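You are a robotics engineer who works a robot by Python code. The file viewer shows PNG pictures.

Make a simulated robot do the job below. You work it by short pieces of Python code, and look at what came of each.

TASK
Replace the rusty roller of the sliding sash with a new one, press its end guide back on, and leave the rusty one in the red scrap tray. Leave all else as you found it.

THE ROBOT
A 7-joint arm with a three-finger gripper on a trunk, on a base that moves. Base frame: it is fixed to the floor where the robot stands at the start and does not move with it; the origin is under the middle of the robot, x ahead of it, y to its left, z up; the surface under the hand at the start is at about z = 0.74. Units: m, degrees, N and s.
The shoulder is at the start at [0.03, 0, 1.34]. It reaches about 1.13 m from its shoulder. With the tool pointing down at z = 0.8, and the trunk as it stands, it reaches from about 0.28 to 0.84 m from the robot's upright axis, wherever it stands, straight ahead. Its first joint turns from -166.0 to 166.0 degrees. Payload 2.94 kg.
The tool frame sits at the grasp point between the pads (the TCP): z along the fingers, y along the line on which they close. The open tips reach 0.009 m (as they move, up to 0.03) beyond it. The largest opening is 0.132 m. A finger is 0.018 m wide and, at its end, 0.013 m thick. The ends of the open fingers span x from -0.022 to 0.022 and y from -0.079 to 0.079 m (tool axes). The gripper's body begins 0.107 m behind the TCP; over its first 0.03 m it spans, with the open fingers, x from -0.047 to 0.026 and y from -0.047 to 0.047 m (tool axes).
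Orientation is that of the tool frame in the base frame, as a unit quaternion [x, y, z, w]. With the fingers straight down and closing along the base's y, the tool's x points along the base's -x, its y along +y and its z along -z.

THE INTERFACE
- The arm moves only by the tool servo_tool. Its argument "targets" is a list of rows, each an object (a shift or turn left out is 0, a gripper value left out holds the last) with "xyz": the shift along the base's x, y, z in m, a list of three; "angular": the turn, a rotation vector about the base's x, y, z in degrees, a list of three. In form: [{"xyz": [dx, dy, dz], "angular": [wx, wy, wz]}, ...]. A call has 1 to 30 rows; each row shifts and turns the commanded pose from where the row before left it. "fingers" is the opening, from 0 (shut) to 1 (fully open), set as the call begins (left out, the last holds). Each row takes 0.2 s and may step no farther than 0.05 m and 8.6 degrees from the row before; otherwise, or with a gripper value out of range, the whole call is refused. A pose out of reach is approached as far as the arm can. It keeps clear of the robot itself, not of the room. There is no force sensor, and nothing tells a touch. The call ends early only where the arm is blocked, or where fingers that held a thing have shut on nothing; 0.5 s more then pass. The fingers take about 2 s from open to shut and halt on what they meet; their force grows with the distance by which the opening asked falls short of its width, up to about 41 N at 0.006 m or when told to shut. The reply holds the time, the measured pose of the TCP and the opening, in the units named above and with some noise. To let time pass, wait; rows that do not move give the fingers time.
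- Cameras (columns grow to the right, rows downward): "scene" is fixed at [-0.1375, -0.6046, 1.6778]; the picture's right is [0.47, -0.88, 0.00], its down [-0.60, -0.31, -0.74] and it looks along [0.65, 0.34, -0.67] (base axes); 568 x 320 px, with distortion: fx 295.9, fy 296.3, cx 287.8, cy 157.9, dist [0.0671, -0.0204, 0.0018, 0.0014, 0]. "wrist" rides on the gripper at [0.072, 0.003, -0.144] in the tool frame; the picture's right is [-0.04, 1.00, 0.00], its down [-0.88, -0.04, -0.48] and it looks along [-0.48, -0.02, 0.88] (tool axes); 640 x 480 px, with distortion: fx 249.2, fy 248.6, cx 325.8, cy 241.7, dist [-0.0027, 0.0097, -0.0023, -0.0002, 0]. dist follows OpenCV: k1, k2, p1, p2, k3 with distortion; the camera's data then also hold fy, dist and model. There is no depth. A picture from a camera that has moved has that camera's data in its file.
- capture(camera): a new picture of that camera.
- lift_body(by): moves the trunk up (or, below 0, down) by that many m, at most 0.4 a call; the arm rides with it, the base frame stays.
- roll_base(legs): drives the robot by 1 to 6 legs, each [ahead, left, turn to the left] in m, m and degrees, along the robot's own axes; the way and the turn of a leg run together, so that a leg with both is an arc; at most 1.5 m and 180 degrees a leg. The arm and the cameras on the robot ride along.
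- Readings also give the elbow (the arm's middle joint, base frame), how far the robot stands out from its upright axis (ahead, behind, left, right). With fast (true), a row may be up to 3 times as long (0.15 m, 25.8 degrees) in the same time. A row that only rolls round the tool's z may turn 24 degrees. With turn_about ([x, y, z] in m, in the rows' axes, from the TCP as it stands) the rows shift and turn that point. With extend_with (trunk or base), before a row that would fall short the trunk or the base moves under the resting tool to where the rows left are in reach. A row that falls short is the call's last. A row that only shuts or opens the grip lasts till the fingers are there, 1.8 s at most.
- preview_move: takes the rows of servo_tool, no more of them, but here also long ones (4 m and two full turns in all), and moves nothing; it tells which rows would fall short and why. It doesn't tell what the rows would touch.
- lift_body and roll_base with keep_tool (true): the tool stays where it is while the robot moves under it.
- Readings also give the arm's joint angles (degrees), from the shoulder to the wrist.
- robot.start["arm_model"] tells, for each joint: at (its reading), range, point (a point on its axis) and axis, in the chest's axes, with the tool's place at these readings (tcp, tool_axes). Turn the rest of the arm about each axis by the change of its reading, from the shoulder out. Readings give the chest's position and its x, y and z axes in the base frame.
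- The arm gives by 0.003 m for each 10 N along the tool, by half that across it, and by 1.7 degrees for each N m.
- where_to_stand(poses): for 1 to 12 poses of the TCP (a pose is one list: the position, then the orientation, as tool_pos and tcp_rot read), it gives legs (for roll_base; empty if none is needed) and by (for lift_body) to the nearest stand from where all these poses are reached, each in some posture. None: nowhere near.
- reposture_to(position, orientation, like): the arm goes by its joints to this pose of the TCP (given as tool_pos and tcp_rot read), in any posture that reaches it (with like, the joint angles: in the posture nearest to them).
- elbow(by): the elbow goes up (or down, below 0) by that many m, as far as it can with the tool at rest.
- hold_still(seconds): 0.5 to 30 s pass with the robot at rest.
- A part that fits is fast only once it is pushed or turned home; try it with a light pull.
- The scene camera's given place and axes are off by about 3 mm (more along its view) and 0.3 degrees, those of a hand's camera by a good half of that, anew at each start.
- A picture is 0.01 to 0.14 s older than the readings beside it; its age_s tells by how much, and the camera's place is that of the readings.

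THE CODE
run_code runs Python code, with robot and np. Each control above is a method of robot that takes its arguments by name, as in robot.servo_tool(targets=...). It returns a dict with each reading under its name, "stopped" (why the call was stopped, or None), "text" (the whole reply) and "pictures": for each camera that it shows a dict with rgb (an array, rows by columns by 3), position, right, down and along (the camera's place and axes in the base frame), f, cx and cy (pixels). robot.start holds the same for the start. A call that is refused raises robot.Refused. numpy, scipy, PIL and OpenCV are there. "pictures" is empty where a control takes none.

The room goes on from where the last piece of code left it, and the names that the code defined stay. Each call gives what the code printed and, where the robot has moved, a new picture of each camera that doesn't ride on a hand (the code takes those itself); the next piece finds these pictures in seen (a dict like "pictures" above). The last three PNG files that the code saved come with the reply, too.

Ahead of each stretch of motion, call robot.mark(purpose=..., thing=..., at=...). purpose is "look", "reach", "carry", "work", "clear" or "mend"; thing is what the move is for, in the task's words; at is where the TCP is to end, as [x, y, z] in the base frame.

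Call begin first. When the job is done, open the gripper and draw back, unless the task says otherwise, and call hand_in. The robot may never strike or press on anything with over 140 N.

Request:
begin()

```text
The code runs in /workdir/runs/start0.
time: 0.0
tool_pos: [0.3072, -0.4279, 1.2291]
tcp_rot: [-0.001, 1.0, 0.0, -0.001]
finger_gap: 0.132
joint angles: [57.2, 3.9, 26.7, 99.8, 0.0, 49.5, -57.2]
elbow: [0.1164, -0.1365, 1.7359]
trunk travel left (down, up): [-0.404, 0.136]
robot x, y, heading: [-0.0003, -0.0041, 0.0]
stands out: [0.371, 0.27, 0.27, 0.516]
chest position: [0.003, -0.0027, 1.339]
chest axes: [[1.0, 0.0, -0.0024], [0.0, 1.0, 0.002], [0.0024, -0.002, 1.0]]
at 0 s; pictures: scene
```

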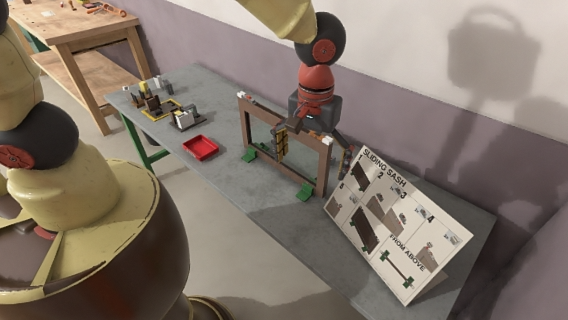

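```python
from PIL import Image
import cv2, os, json
print(robot.start.keys())
print(robot.start['arm_model'])
s=robot.capture(camera='scene'); w=robot.capture(camera='wrist')
print(s['text']); print({k:v for k,v in w['pictures']['wrist'].items() if k!='rgb'})
print({k:v for k,v in s['pictures']['scene'].items() if k!='rgb'})
Image.fromarray(s['pictures']['scene']['rgb']).resize((1704,960),Image.LANCZOS).save('s0.png')
Image.fromarray(w['pictures']['wrist']['rgb']).resize((1280,960),Image.LANCZOS).save('w0.png')
```

```text
dict_keys(['stopped', 'text', 'time', 'tool_pos', 'tcp_rot', 'finger_gap', 'joint angles', 'elbow', 'trunk travel left (down, up)', 'robot x, y, heading', 'stands out', 'chest position', 'chest axes', 'pictures', 'arm_model'])
{'at': [57.16, 3.91, 26.69, 99.81, 0.04, 49.5, -57.19], 'range': [[-164.0, 164.0], [-84.0, 118.0], [-26.0, 95.0], [2.0, 147.0], [-164.0, 164.0], [-115.0, 115.0], [-172.0, 172.0]], 'point': [[0.0272, 0.0023, -0.1769], [0.0268, 0.0027, 0.0011], [0.0345, -0.0097, 0.2243], [0.1152, -0.135, 0.396], [0.1845, -0.2423, 0.3424], [0.3008, -0.4222, 0.1611], [0.301, -0.4224, 0.0911]], 'axis': [[0.0024, -0.002, -1.0], [0.8402, 0.5422, 0.001], [0.8402, 0.5422, 0.001], [0.8402, 0.5422, 0.001], [0.4144, -0.6411, -0.646], [0.8405, 0.5419, 0.0015], [0.0037, -0.003, -1.0]], 'slides': [False, False, False, False, False, False, False], 'tcp': [0.3018, -0.423, -0.1069], 'tool_axes': [[-1.0, 0.0, -0.0037], [0.0, 1.0, -0.003], [0.0037, -0.003, -1.0]]}
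taken
{'position': array([ 0.2369, -0.4267,  1.3725]), 'right': array([0.043 , 0.9991, 0.0014]), 'down': array([ 0.8792, -0.0386,  0.4749]), 'along': array([ 0.4745, -0.0192, -0.8801]), 'f': 249.2, 'cx': 325.8, 'cy': 241.7, 'fy': 248.6, 'dist': array([-0.0027,  0.0097, -0.0023, -0.0002,  0.    ]), 'model': 'radial', 'age_s': 0.103}
{'position': array([-0.1375, -0.6046,  1.6778]), 'right': array([ 0.4661, -0.8848,  0.    ]), 'down': array([-0.5953, -0.3136, -0.7398]), 'along': array([ 0.6545,  0.3448, -0.6729]), 'f': 295.9, 'cx': 287.8, 'cy': 157.9, 'fy': 296.3, 'dist': array([ 0.0671, -0.0204,  0.0018,  0.0014,  0.    ]), 'model': 'radial', 'age_s': 0.099}
at 0 s; pictures: s0.png, w0.png
```

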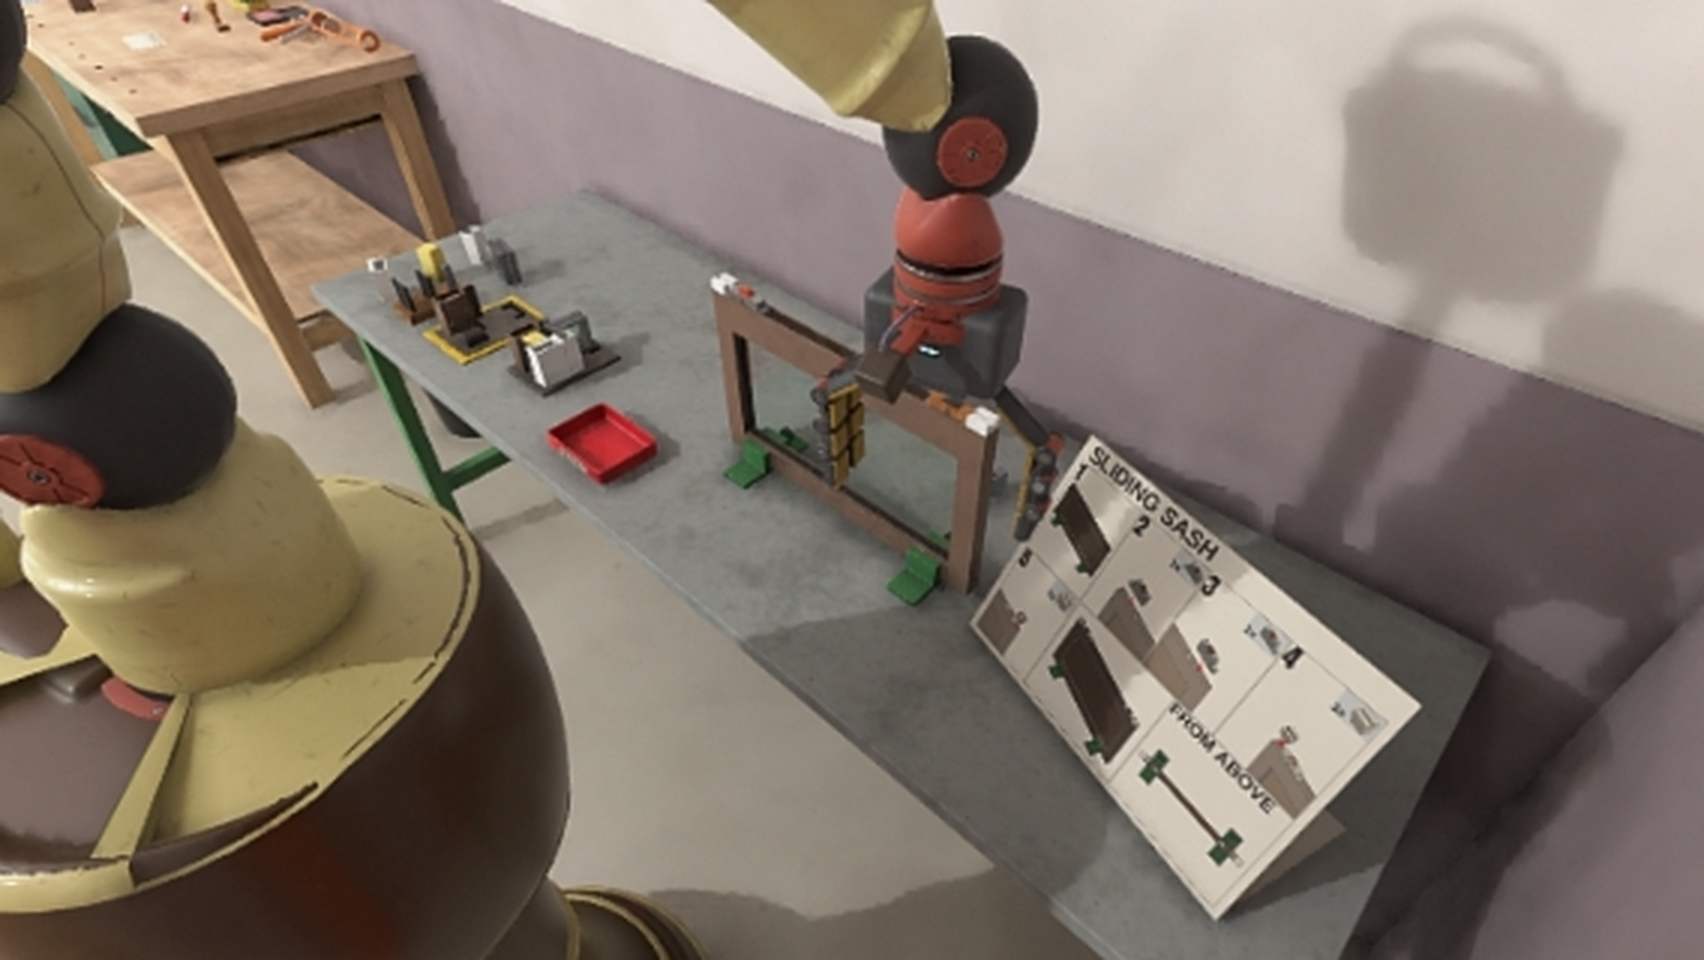

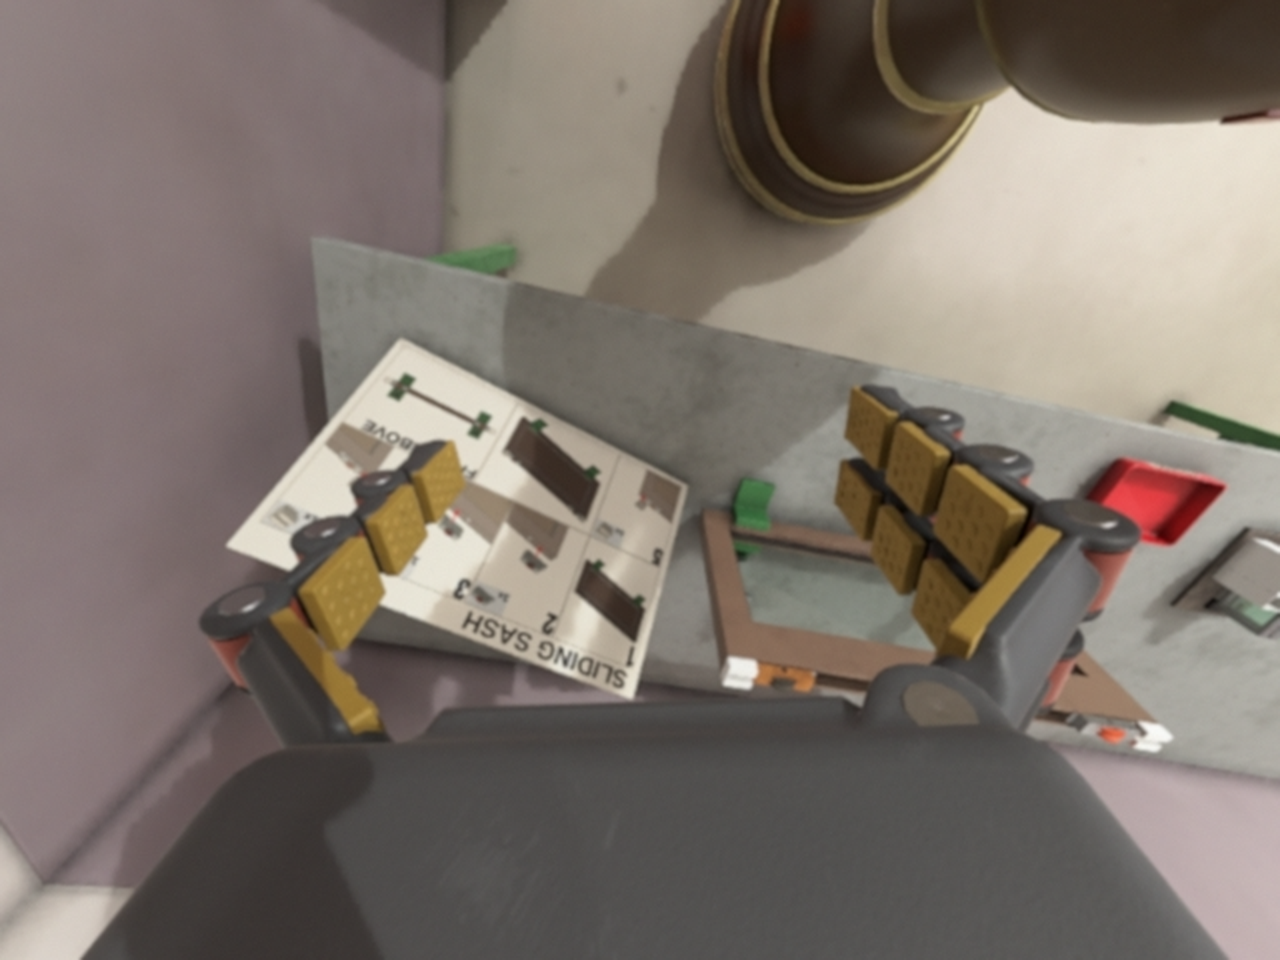

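```python
def cap(cam,n=6):
    ps=[robot.capture(camera=cam)['pictures'][cam] for i in range(n)]
    p=dict(ps[-1]); p['rgb']=np.mean([q['rgb'].astype(float) for q in ps],0)
    for k in ['position','right','down','along']:
        p[k]=np.mean([q[k] for q in ps],0)
    return p
def crop(p,box,sc,name,rot=0,sharp=0,gamma=1):
    a=p['rgb'].astype(np.float32)[box[1]:box[3],box[0]:box[2]]
    a=cv2.resize(a,None,fx=sc,fy=sc,interpolation=cv2.INTER_CUBIC)
    if sharp: a=a+sharp*(a-cv2.GaussianBlur(a,(0,0),sc*1.0))
    a=255*(np.clip(a,0,255)/255)**gamma
    im=Image.fromarray(np.clip(a,0,255).astype(np.uint8))
    if rot: im=im.rotate(rot,expand=True,resample=Image.BICUBIC)
    im.save(name)
S0=cap('scene',10); W0=cap('wrist',10)
crop(S0,(315,135,480,310),7,'a.png',sharp=0.8)
crop(W0,(105,160,355,355),6,'b.png',rot=180,sharp=1.2)
crop(S0,(110,65,230,170),10,'c.png',sharp=0.8)
```

```text
at 0 s; pictures: a.png, b.png, c.png
```

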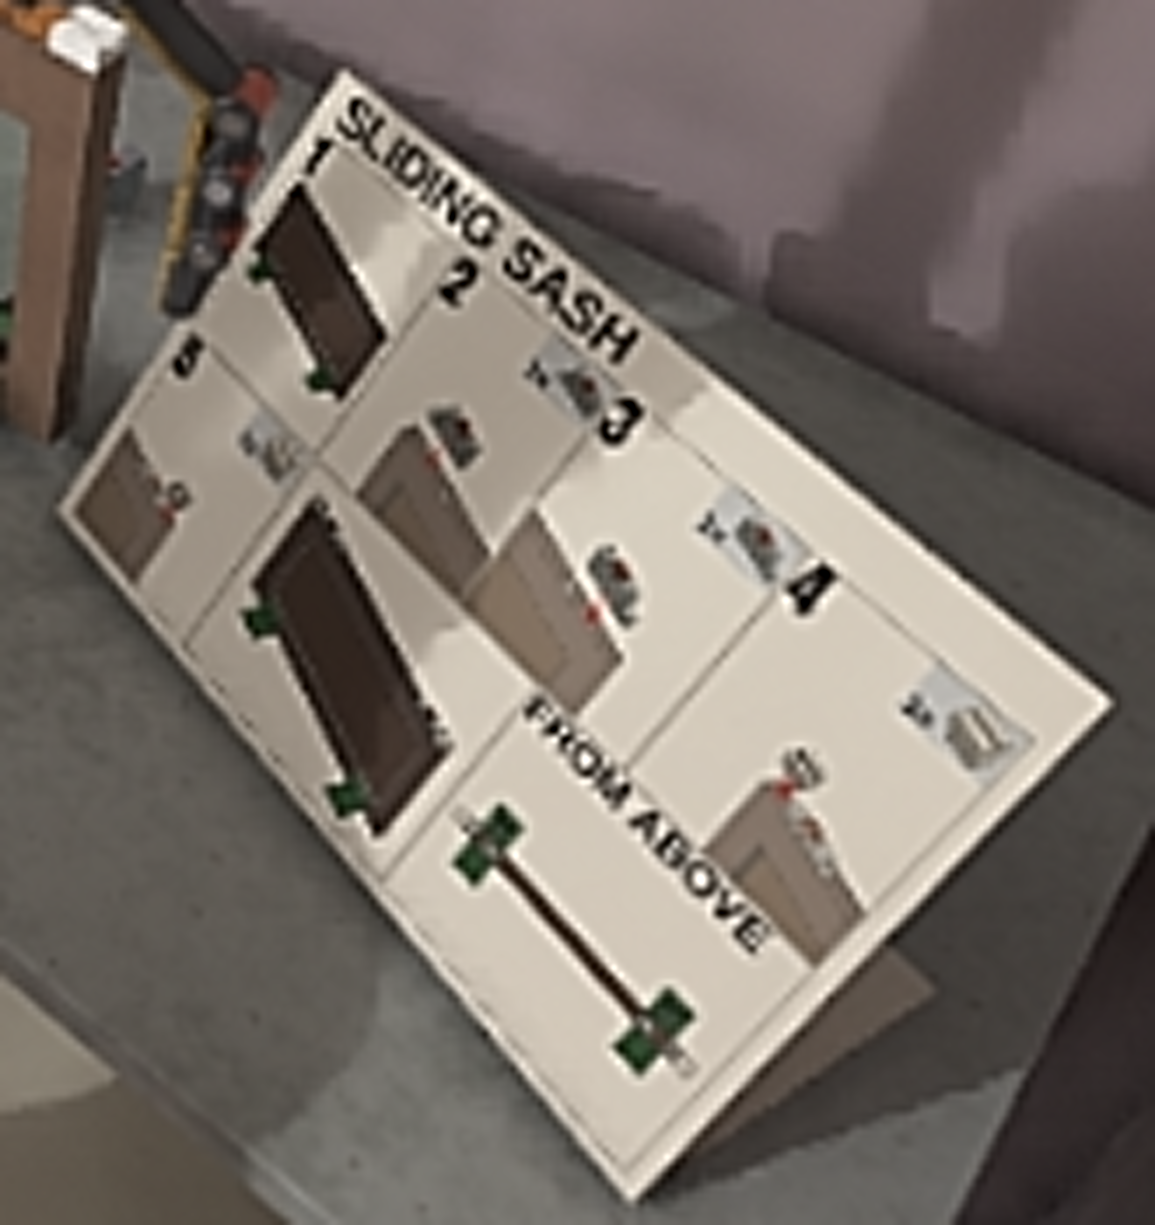

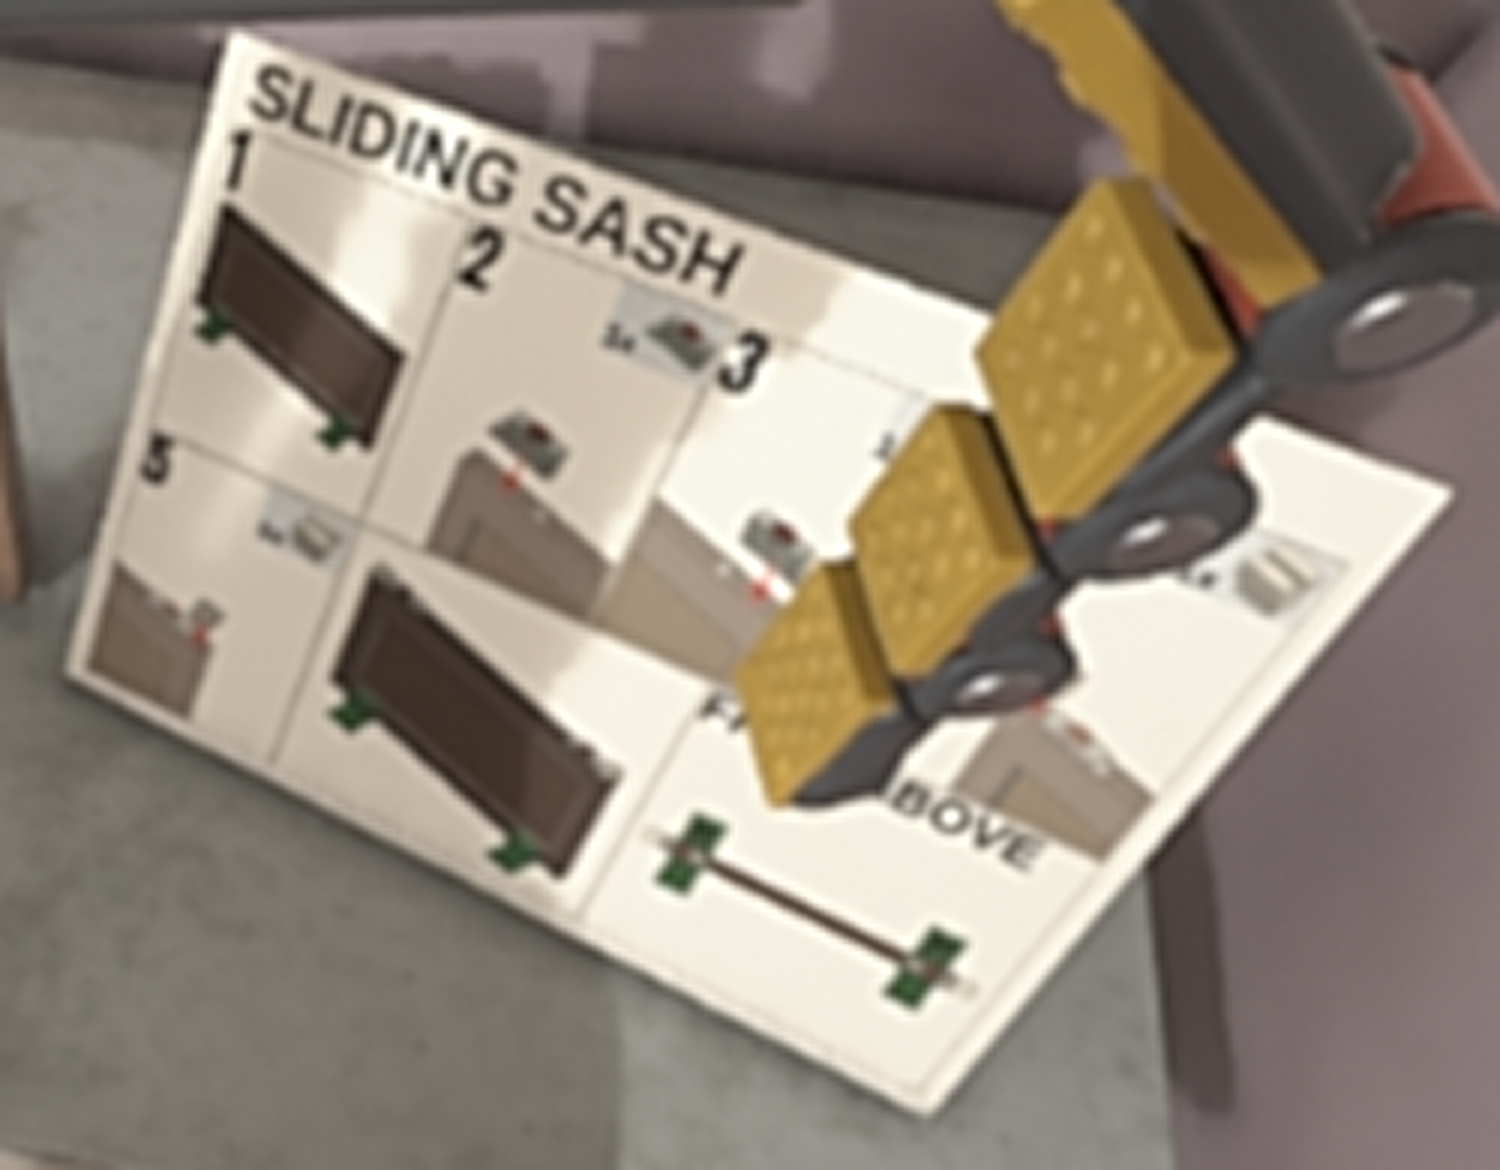

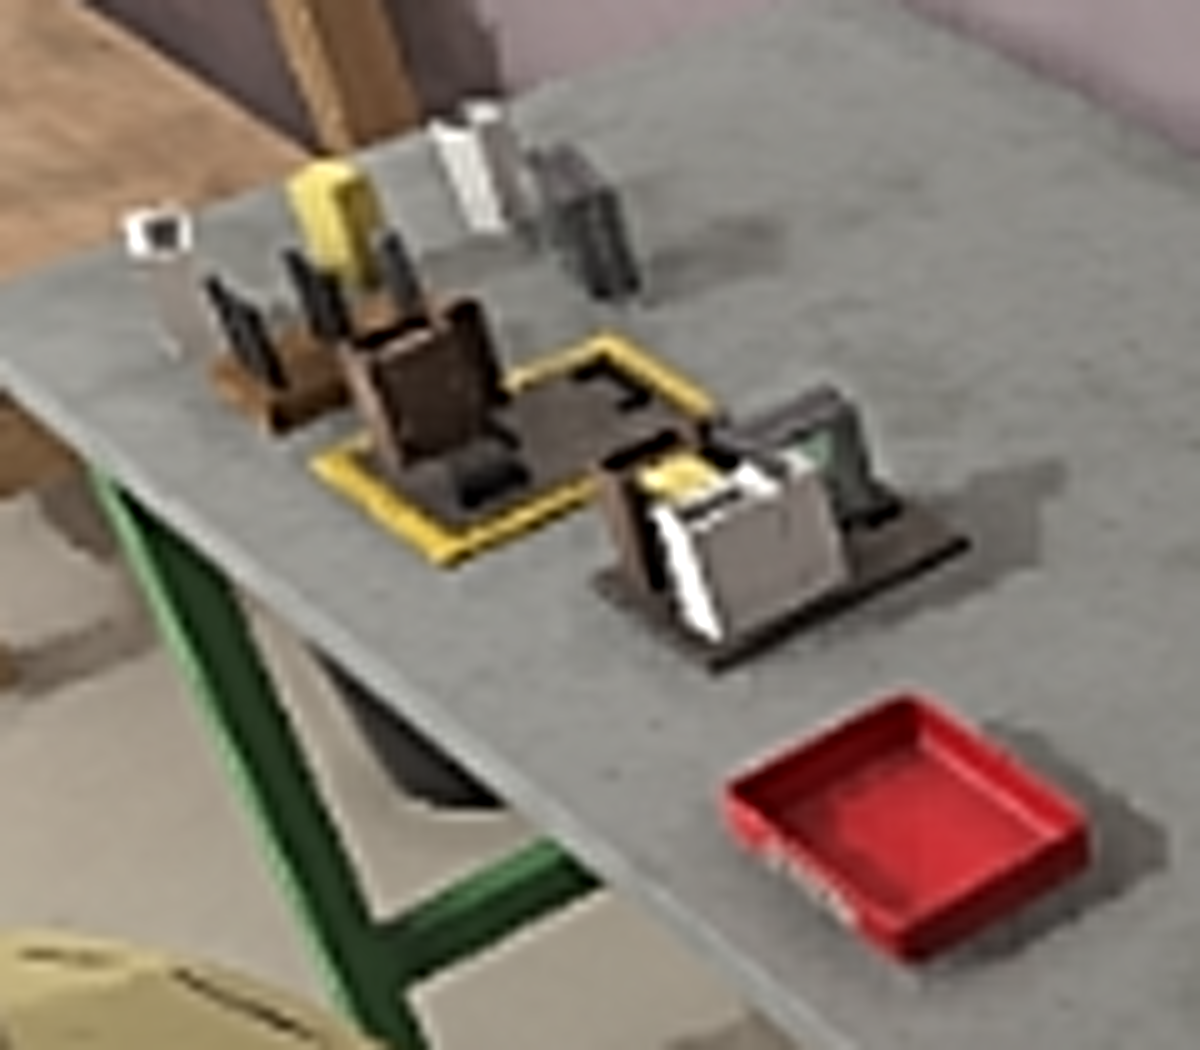

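```python
crop(S0,(228,80,360,210),9,'a.png',sharp=0.8)
crop(W0,(340,230,600,385),6,'b.png',rot=180,sharp=1.2)
crop(W0,(350,315,430,360),16,'c.png',rot=180,sharp=1.2)
def ray(p,u,v):
    K=np.array([[p['f'],0,p['cx']],[0,p['fy'],p['cy']],[0,0,1]])
    x,y=cv2.undistortPoints(np.array([[[u,v]]],float),K,np.array(p['dist']))[0,0]
    d=x*p['right']+y*p['down']+p['along']; return np.array(p['position']),d/np.linalg.norm(d)
def onz(p,u,v,z):
    o,d=ray(p,u,v); return o+d*(z-o[2])/d[2]
def proj(p,X):
    X=np.atleast_2d(np.array(X,float))-p['position']
    c=np.stack([X@p['right'],X@p['down'],X@p['along']],1)
    K=np.array([[p['f'],0,p['cx']],[0,p['fy'],p['cy']],[0,0,1]])
    return cv2.projectPoints(c,np.zeros(3),np.zeros(3),K,np.array(p['dist']))[0][:,0]
def tri(obs):
    A=np.zeros((3,3));b=np.zeros(3)
    rs=[ray(*o) for o in obs]
    for o,d in rs:
        M=np.eye(3)-np.outer(d,d);A+=M;b+=M@o
    X=np.linalg.solve(A,b)
    return X,[float(np.linalg.norm(np.cross(X-o,d))) for o,d in rs]
np.set_printoptions(precision=4,suppress=True)
print(tri([(S0,327,139.5),(W0,369.5,336.5)]))
print(tri([(S0,241,94),(W0,576,368)]))
for n,uv in dict(tray=(200,150),new=(333,160),f1=(248,157),f2=(304,194),c=(321,197),b1=(323,208),b2=(405,306),t1=(104,96),t2=(196,63),t3=(497,217)).items(): print(n,onz(S0,*uv,0.74))
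```

```text
(array([ 0.5899, -0.3657,  1.0718]), [0.00032229131739323327, 0.0003222913173933398])
(array([0.7693, 0.1015, 1.02  ]), [0.0005046767493733027, 0.000504676749373063])
tray [0.6273 0.2778 0.74  ]
new [ 0.8601 -0.3173  0.74  ]
f1 [0.6927 0.0452 0.74  ]
f2 [ 0.6094 -0.287   0.74  ]
c [ 0.6275 -0.3555  0.74  ]
b1 [ 0.5792 -0.3845  0.74  ]
b2 [ 0.3569 -0.7399  0.74  ]
t1 [0.7498 1.1006 0.74  ]
t2 [1.3612 0.9286 0.74  ]
t3 [ 0.8506 -0.9744  0.74  ]
at 0 s; pictures: a.png, b.png, c.png
```

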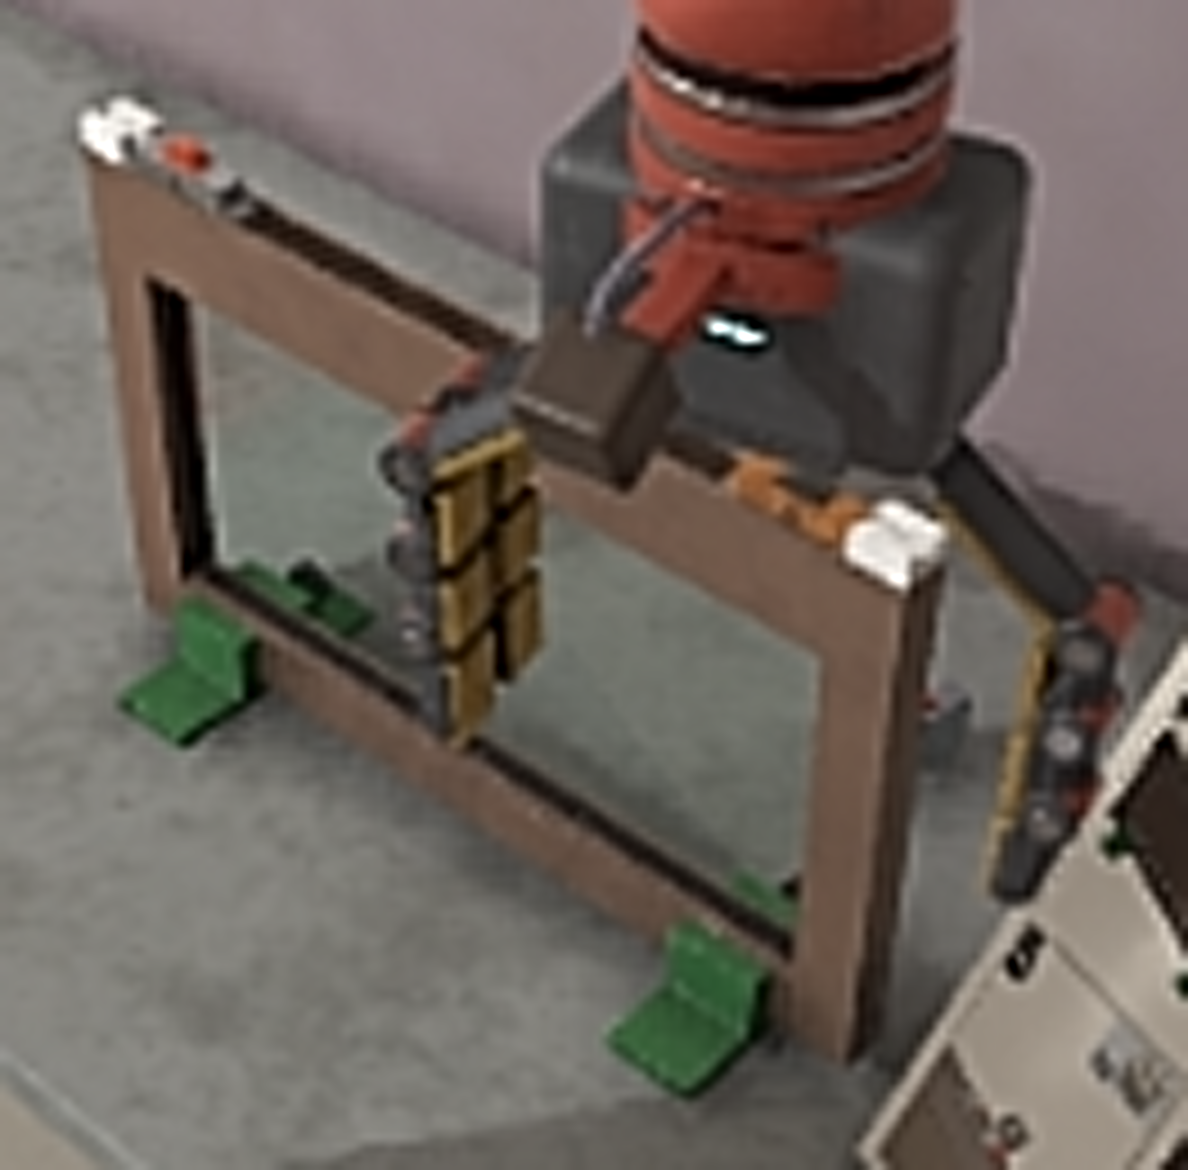

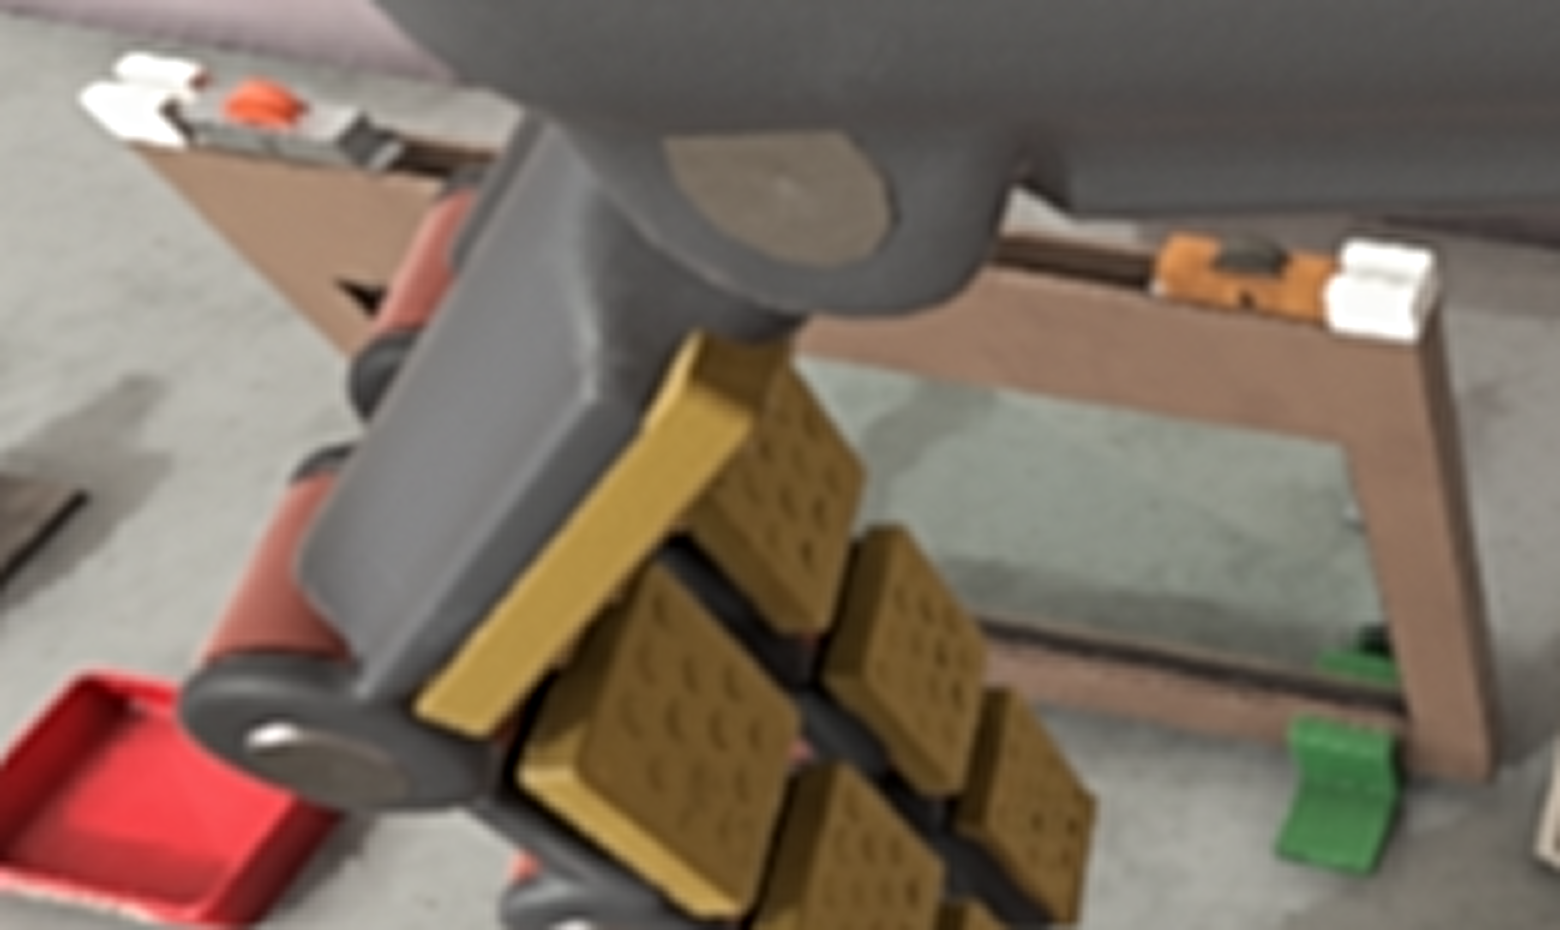

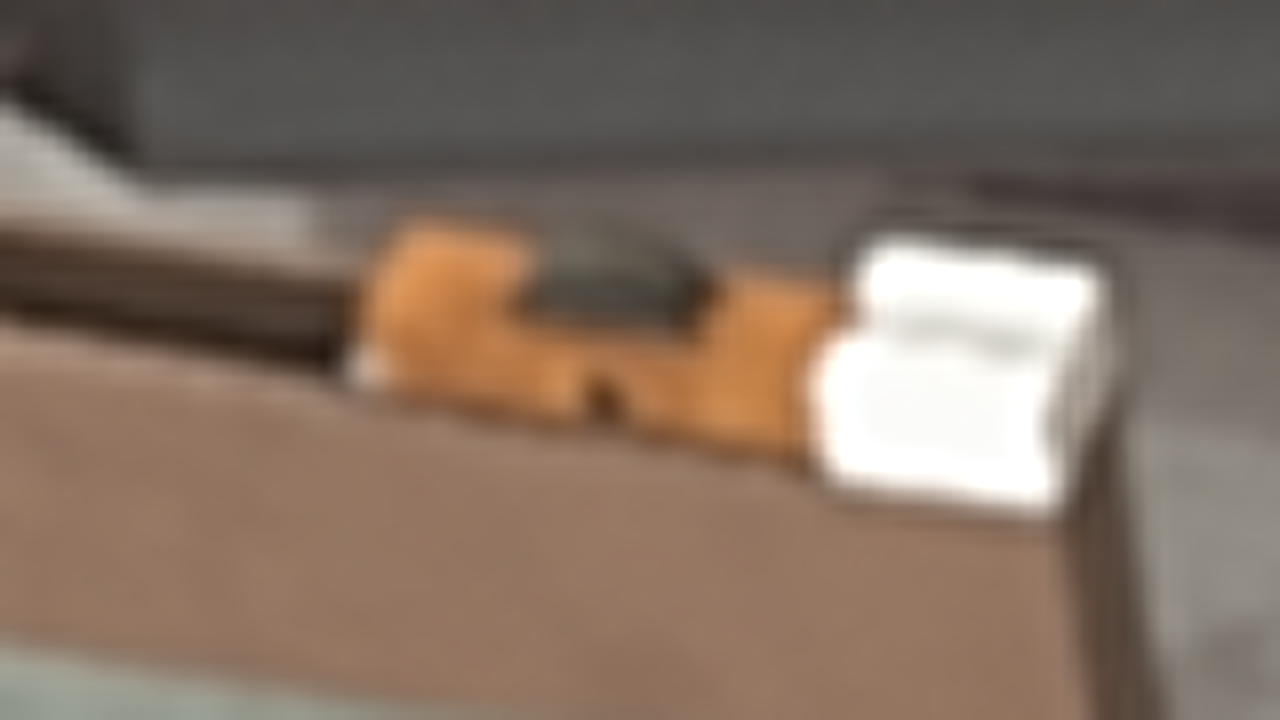

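```python
from scipy.spatial.transform import Rotation as Rot
def S(x,y): return (228+(x+.5)/9-.5,80+(y+.5)/9-.5)
def Wb(x,y): return (600-(x+.5)/6-.5,385-(y+.5)/6-.5)
for n,uv in dict(fl1=S(122,705),fl2=S(184,745),fr1=S(608,1040),fr2=S(688,1098),cb=S(848,1062),cl=S(148,608)).items(): print(n,onz(S0,*uv,0.74))
for n,uv in dict(fr1=Wb(1280,858),fr2=Wb(1370,874),cb=Wb(1490,780)).items(): print(n,onz(W0,*uv,0.74))
def onplane(p,u,v,P0,n):
    o,d=ray(p,u,v); return o+d*((np.array(P0)-o)@n)/(d@n)
th=np.radians(14.5); U=np.array([np.sin(th),np.cos(th),0]); N=np.array([np.cos(th),-np.sin(th),0])
P0=onz(S0,*S(848,1062),0.745)
for n,uv in dict(tr=S(905,588),tl=S(85,155)).items(): print(n,onplane(S0,*uv,P0,N))
for n,uv in dict(tr=Wb(1422,340),tl=Wb(130,143),g1=Wb(1330,330),r1=Wb(1160,293)).items(): print(n,onplane(W0,*uv,P0,N))
R0=Rot.from_quat([0,1,0,0])
Rg=Rot.from_euler('z',75.5,degrees=True)*R0
q=list(Rg.as_quat())
print(robot.where_to_stand(poses=[[0.64,-0.35,1.03]+q,[0.64,-0.35,1.15]+q,[0.86,-0.30,0.78]+q,[0.86,-0.30,1.12]+q,[0.627,0.278,0.8]+q]))
```

```text
fl1 [0.6724 0.0704 0.74  ]
fl2 [0.6619 0.0248 0.74  ]
fr1 [ 0.5868 -0.2571  0.74  ]
fr2 [ 0.5734 -0.3041  0.74  ]
cb [ 0.6263 -0.3595  0.74  ]
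cl [0.7441 0.1026 0.74  ]
fr1 [ 0.5847 -0.2668  0.74  ]
fr2 [ 0.574  -0.3104  0.74  ]
cb [ 0.6242 -0.3674  0.74  ]
tr [ 0.6221 -0.3614  1.024 ]
tl [0.7422 0.103  1.0208]
tr [ 0.6196 -0.3709  1.0243]
tl [0.7387 0.0896 1.0231]
g1 [ 0.6275 -0.3403  1.0226]
r1 [ 0.642  -0.2843  1.0275]
{'stopped': None, 'text': 'legs: [[0.225, -0.15, 0.0]]\nby: 0.0', 'legs': [[0.225, -0.15, 0.0]], 'by': 0.0, 'pictures': {}}
at 0 s; pictures: scene
```

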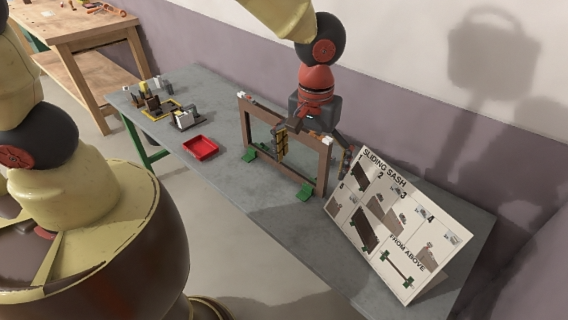

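```python
e=[onz(W0,u/2,v/2,0.74) for u,v in [(313,238),(800,346),(1270,448)]]
print(e,[x@N for x in e])
print('spare end',onz(W0,*Wb(1350,515),0.75), onz(S0,*S(965,705),0.765),onz(S0,*S(950,765),0.74),onz(S0,*S(928,708),0.77))
for b in [(0.10,-0.13),(0.09,-0.18),(0.08,-0.22)]:
    sh=np.array([0.03+b[0],b[1],1.34])
    print(b,'edge gap',e[1]@N-np.array([*b,0])@N,[round(np.linalg.norm(np.array(p)+[0,0,0.268]-sh),3) for p in [(0.87,-0.29,0.775),(0.635,-0.355,1.05),(0.627,0.278,0.79),(0.53,-0.18,0.78)]])
```

```text
[array([ 0.2455, -0.8103,  0.74  ]), array([ 0.3902, -0.246 ,  0.74  ]), array([0.5624, 0.4088, 0.74  ])] [np.float64(0.44060990058718047), np.float64(0.4393429322858374), np.float64(0.44217429747991677)]
spare end [ 0.7896 -0.2917  0.75  ] [ 0.8506 -0.3269  0.765 ] [ 0.8315 -0.329   0.74  ] [ 0.8344 -0.3128  0.77  ]
(0.1, -0.13) edge gap 0.30997876772094923 [np.float64(0.813), np.float64(0.553), np.float64(0.702), np.float64(0.498)]
(0.09, -0.18) edge gap 0.30714124392200826 [np.float64(0.814), np.float64(0.544), np.float64(0.739), np.float64(0.503)]
(0.08, -0.22) edge gap 0.3068075201636116 [np.float64(0.819), np.float64(0.543), np.float64(0.771), np.float64(0.513)]
at 0 s; pictures: none, as the robot has not moved
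```

```python
robot.mark(purpose='reach',thing='end guide of the rusty roller',at=[0.397,-0.558,1.229])
r=robot.roll_base(legs=[[0.09,-0.13,0]]); print(r['text'])
S1=cap('scene',8); W1=cap('wrist',8)
crop(W1,(0,0,640,480),2,'a.png',rot=180,sharp=0.8)
crop(S1,(228,80,400,210),8,'b.png',sharp=0.8)
```

```text
time: 2.1
tool_pos: [0.3963, -0.5586, 1.2284]
tcp_rot: [-0.001, 1.0, 0.0, -0.001]
finger_gap: 0.132
joint angles: [57.1, 3.9, 26.7, 99.9, 0.0, 49.6, -57.2]
elbow: [0.2086, -0.2689, 1.737]
trunk travel left (down, up): [-0.404, 0.136]
robot x, y, heading: [0.09, -0.131, 0.1]
stands out: [0.371, 0.28, 0.27, 0.516]
chest position: [0.0927, -0.1334, 1.3403]
chest axes: [[1.0, -0.0007, -0.0026], [0.0007, 1.0, 0.0023], [0.0026, -0.0023, 1.0]]
at 2 s; pictures: scene, a.png, b.png
```

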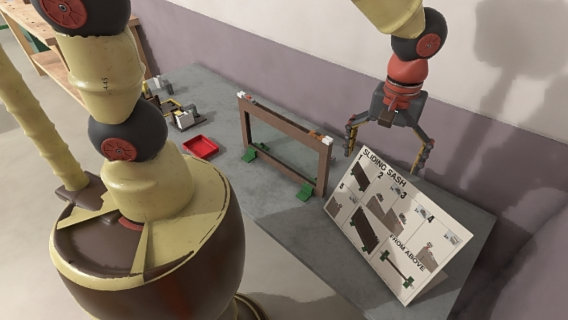

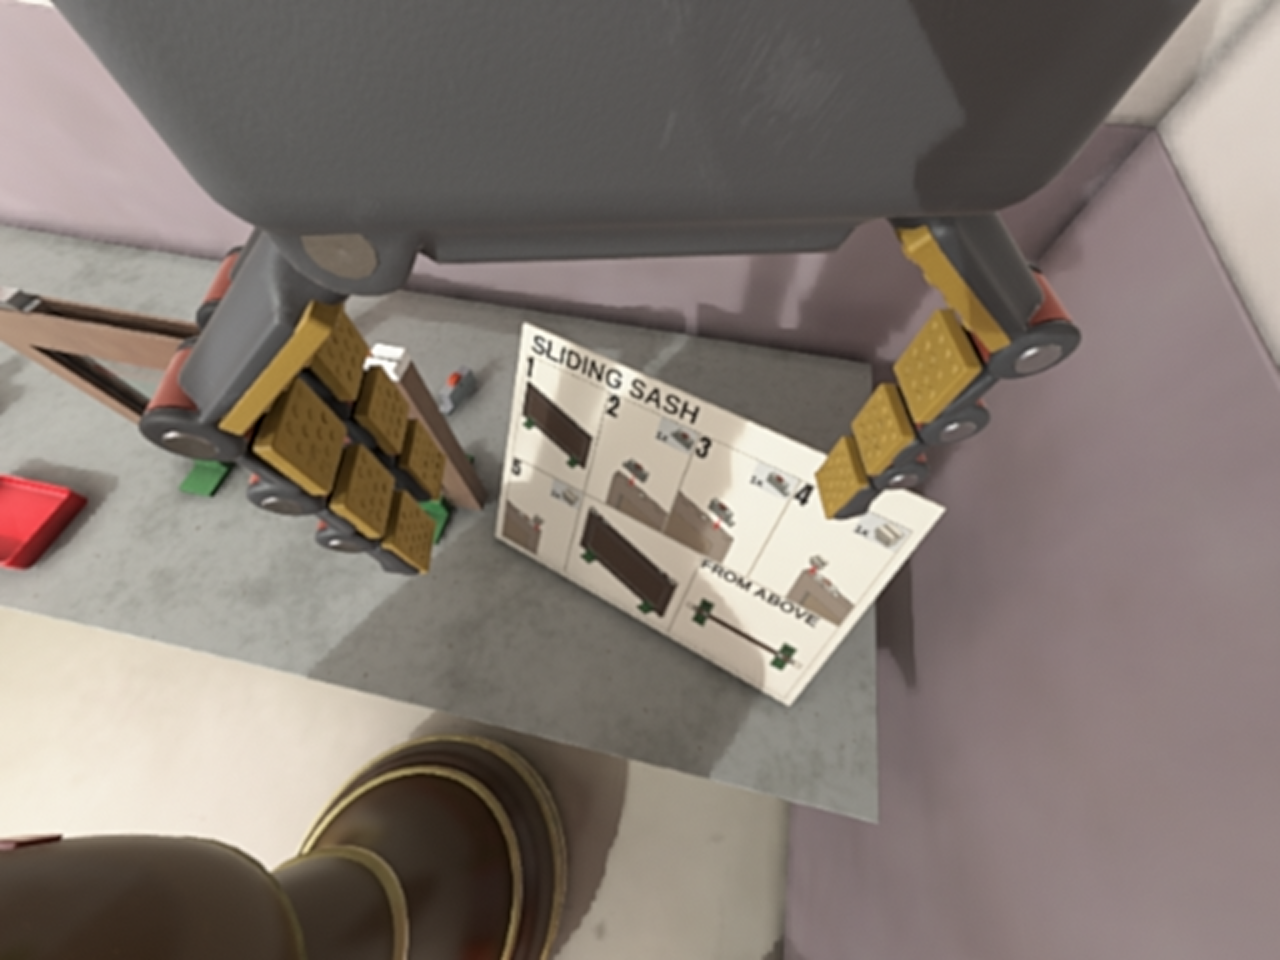

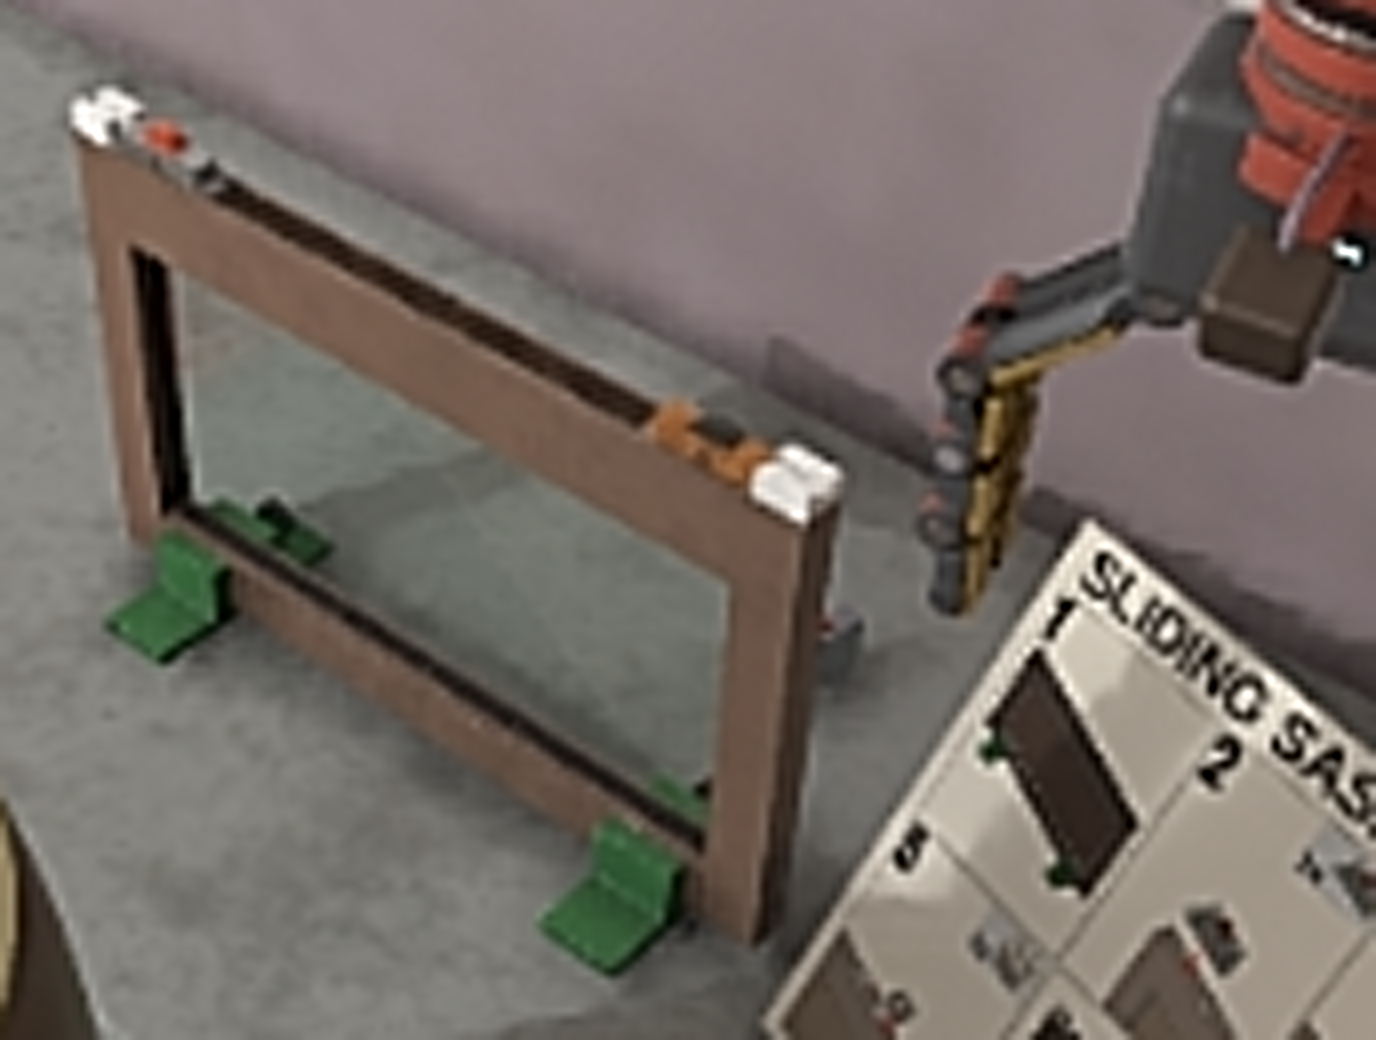

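```python
def unrot(x,y,sc=2,box=(0,0,640,480)): return (box[2]-(x+.5)/sc-.5,box[3]-(y+.5)/sc-.5)
def rect(p,cs,name,size=(1600,1100),sharp=1.2):
    M=cv2.getPerspectiveTransform(np.float32(cs),np.float32([[0,0],[size[0],0],size,[0,size[1]]]))
    a=p['rgb'].astype(np.float32); a=a+sharp*(a-cv2.GaussianBlur(a,(0,0),1.0))
    Image.fromarray(np.clip(cv2.warpPerspective(a,M,size,flags=cv2.INTER_CUBIC),0,255).astype(np.uint8)).save(name)
cs=[unrot(*x) for x in [(524,322),(945,510),(790,707),(496,538)]]
rect(W1,cs,'a.png')
crop(W1,(390,260,470,320),14,'b.png',rot=180,sharp=1.0)
print(tri([(W1,*cs[0]),(S1,364,145)]),tri([(W1,*cs[1]),(S1,473.5,235)]))
```

```text
(array([ 0.7171, -0.4648,  0.9926]), [0.0011199408086714235, 0.001119940808671516]) (array([ 0.4814, -0.8197,  1.0034]), [0.00019787769040936653, 0.00019787769040965745])
at 2 s; pictures: a.png, b.png
```

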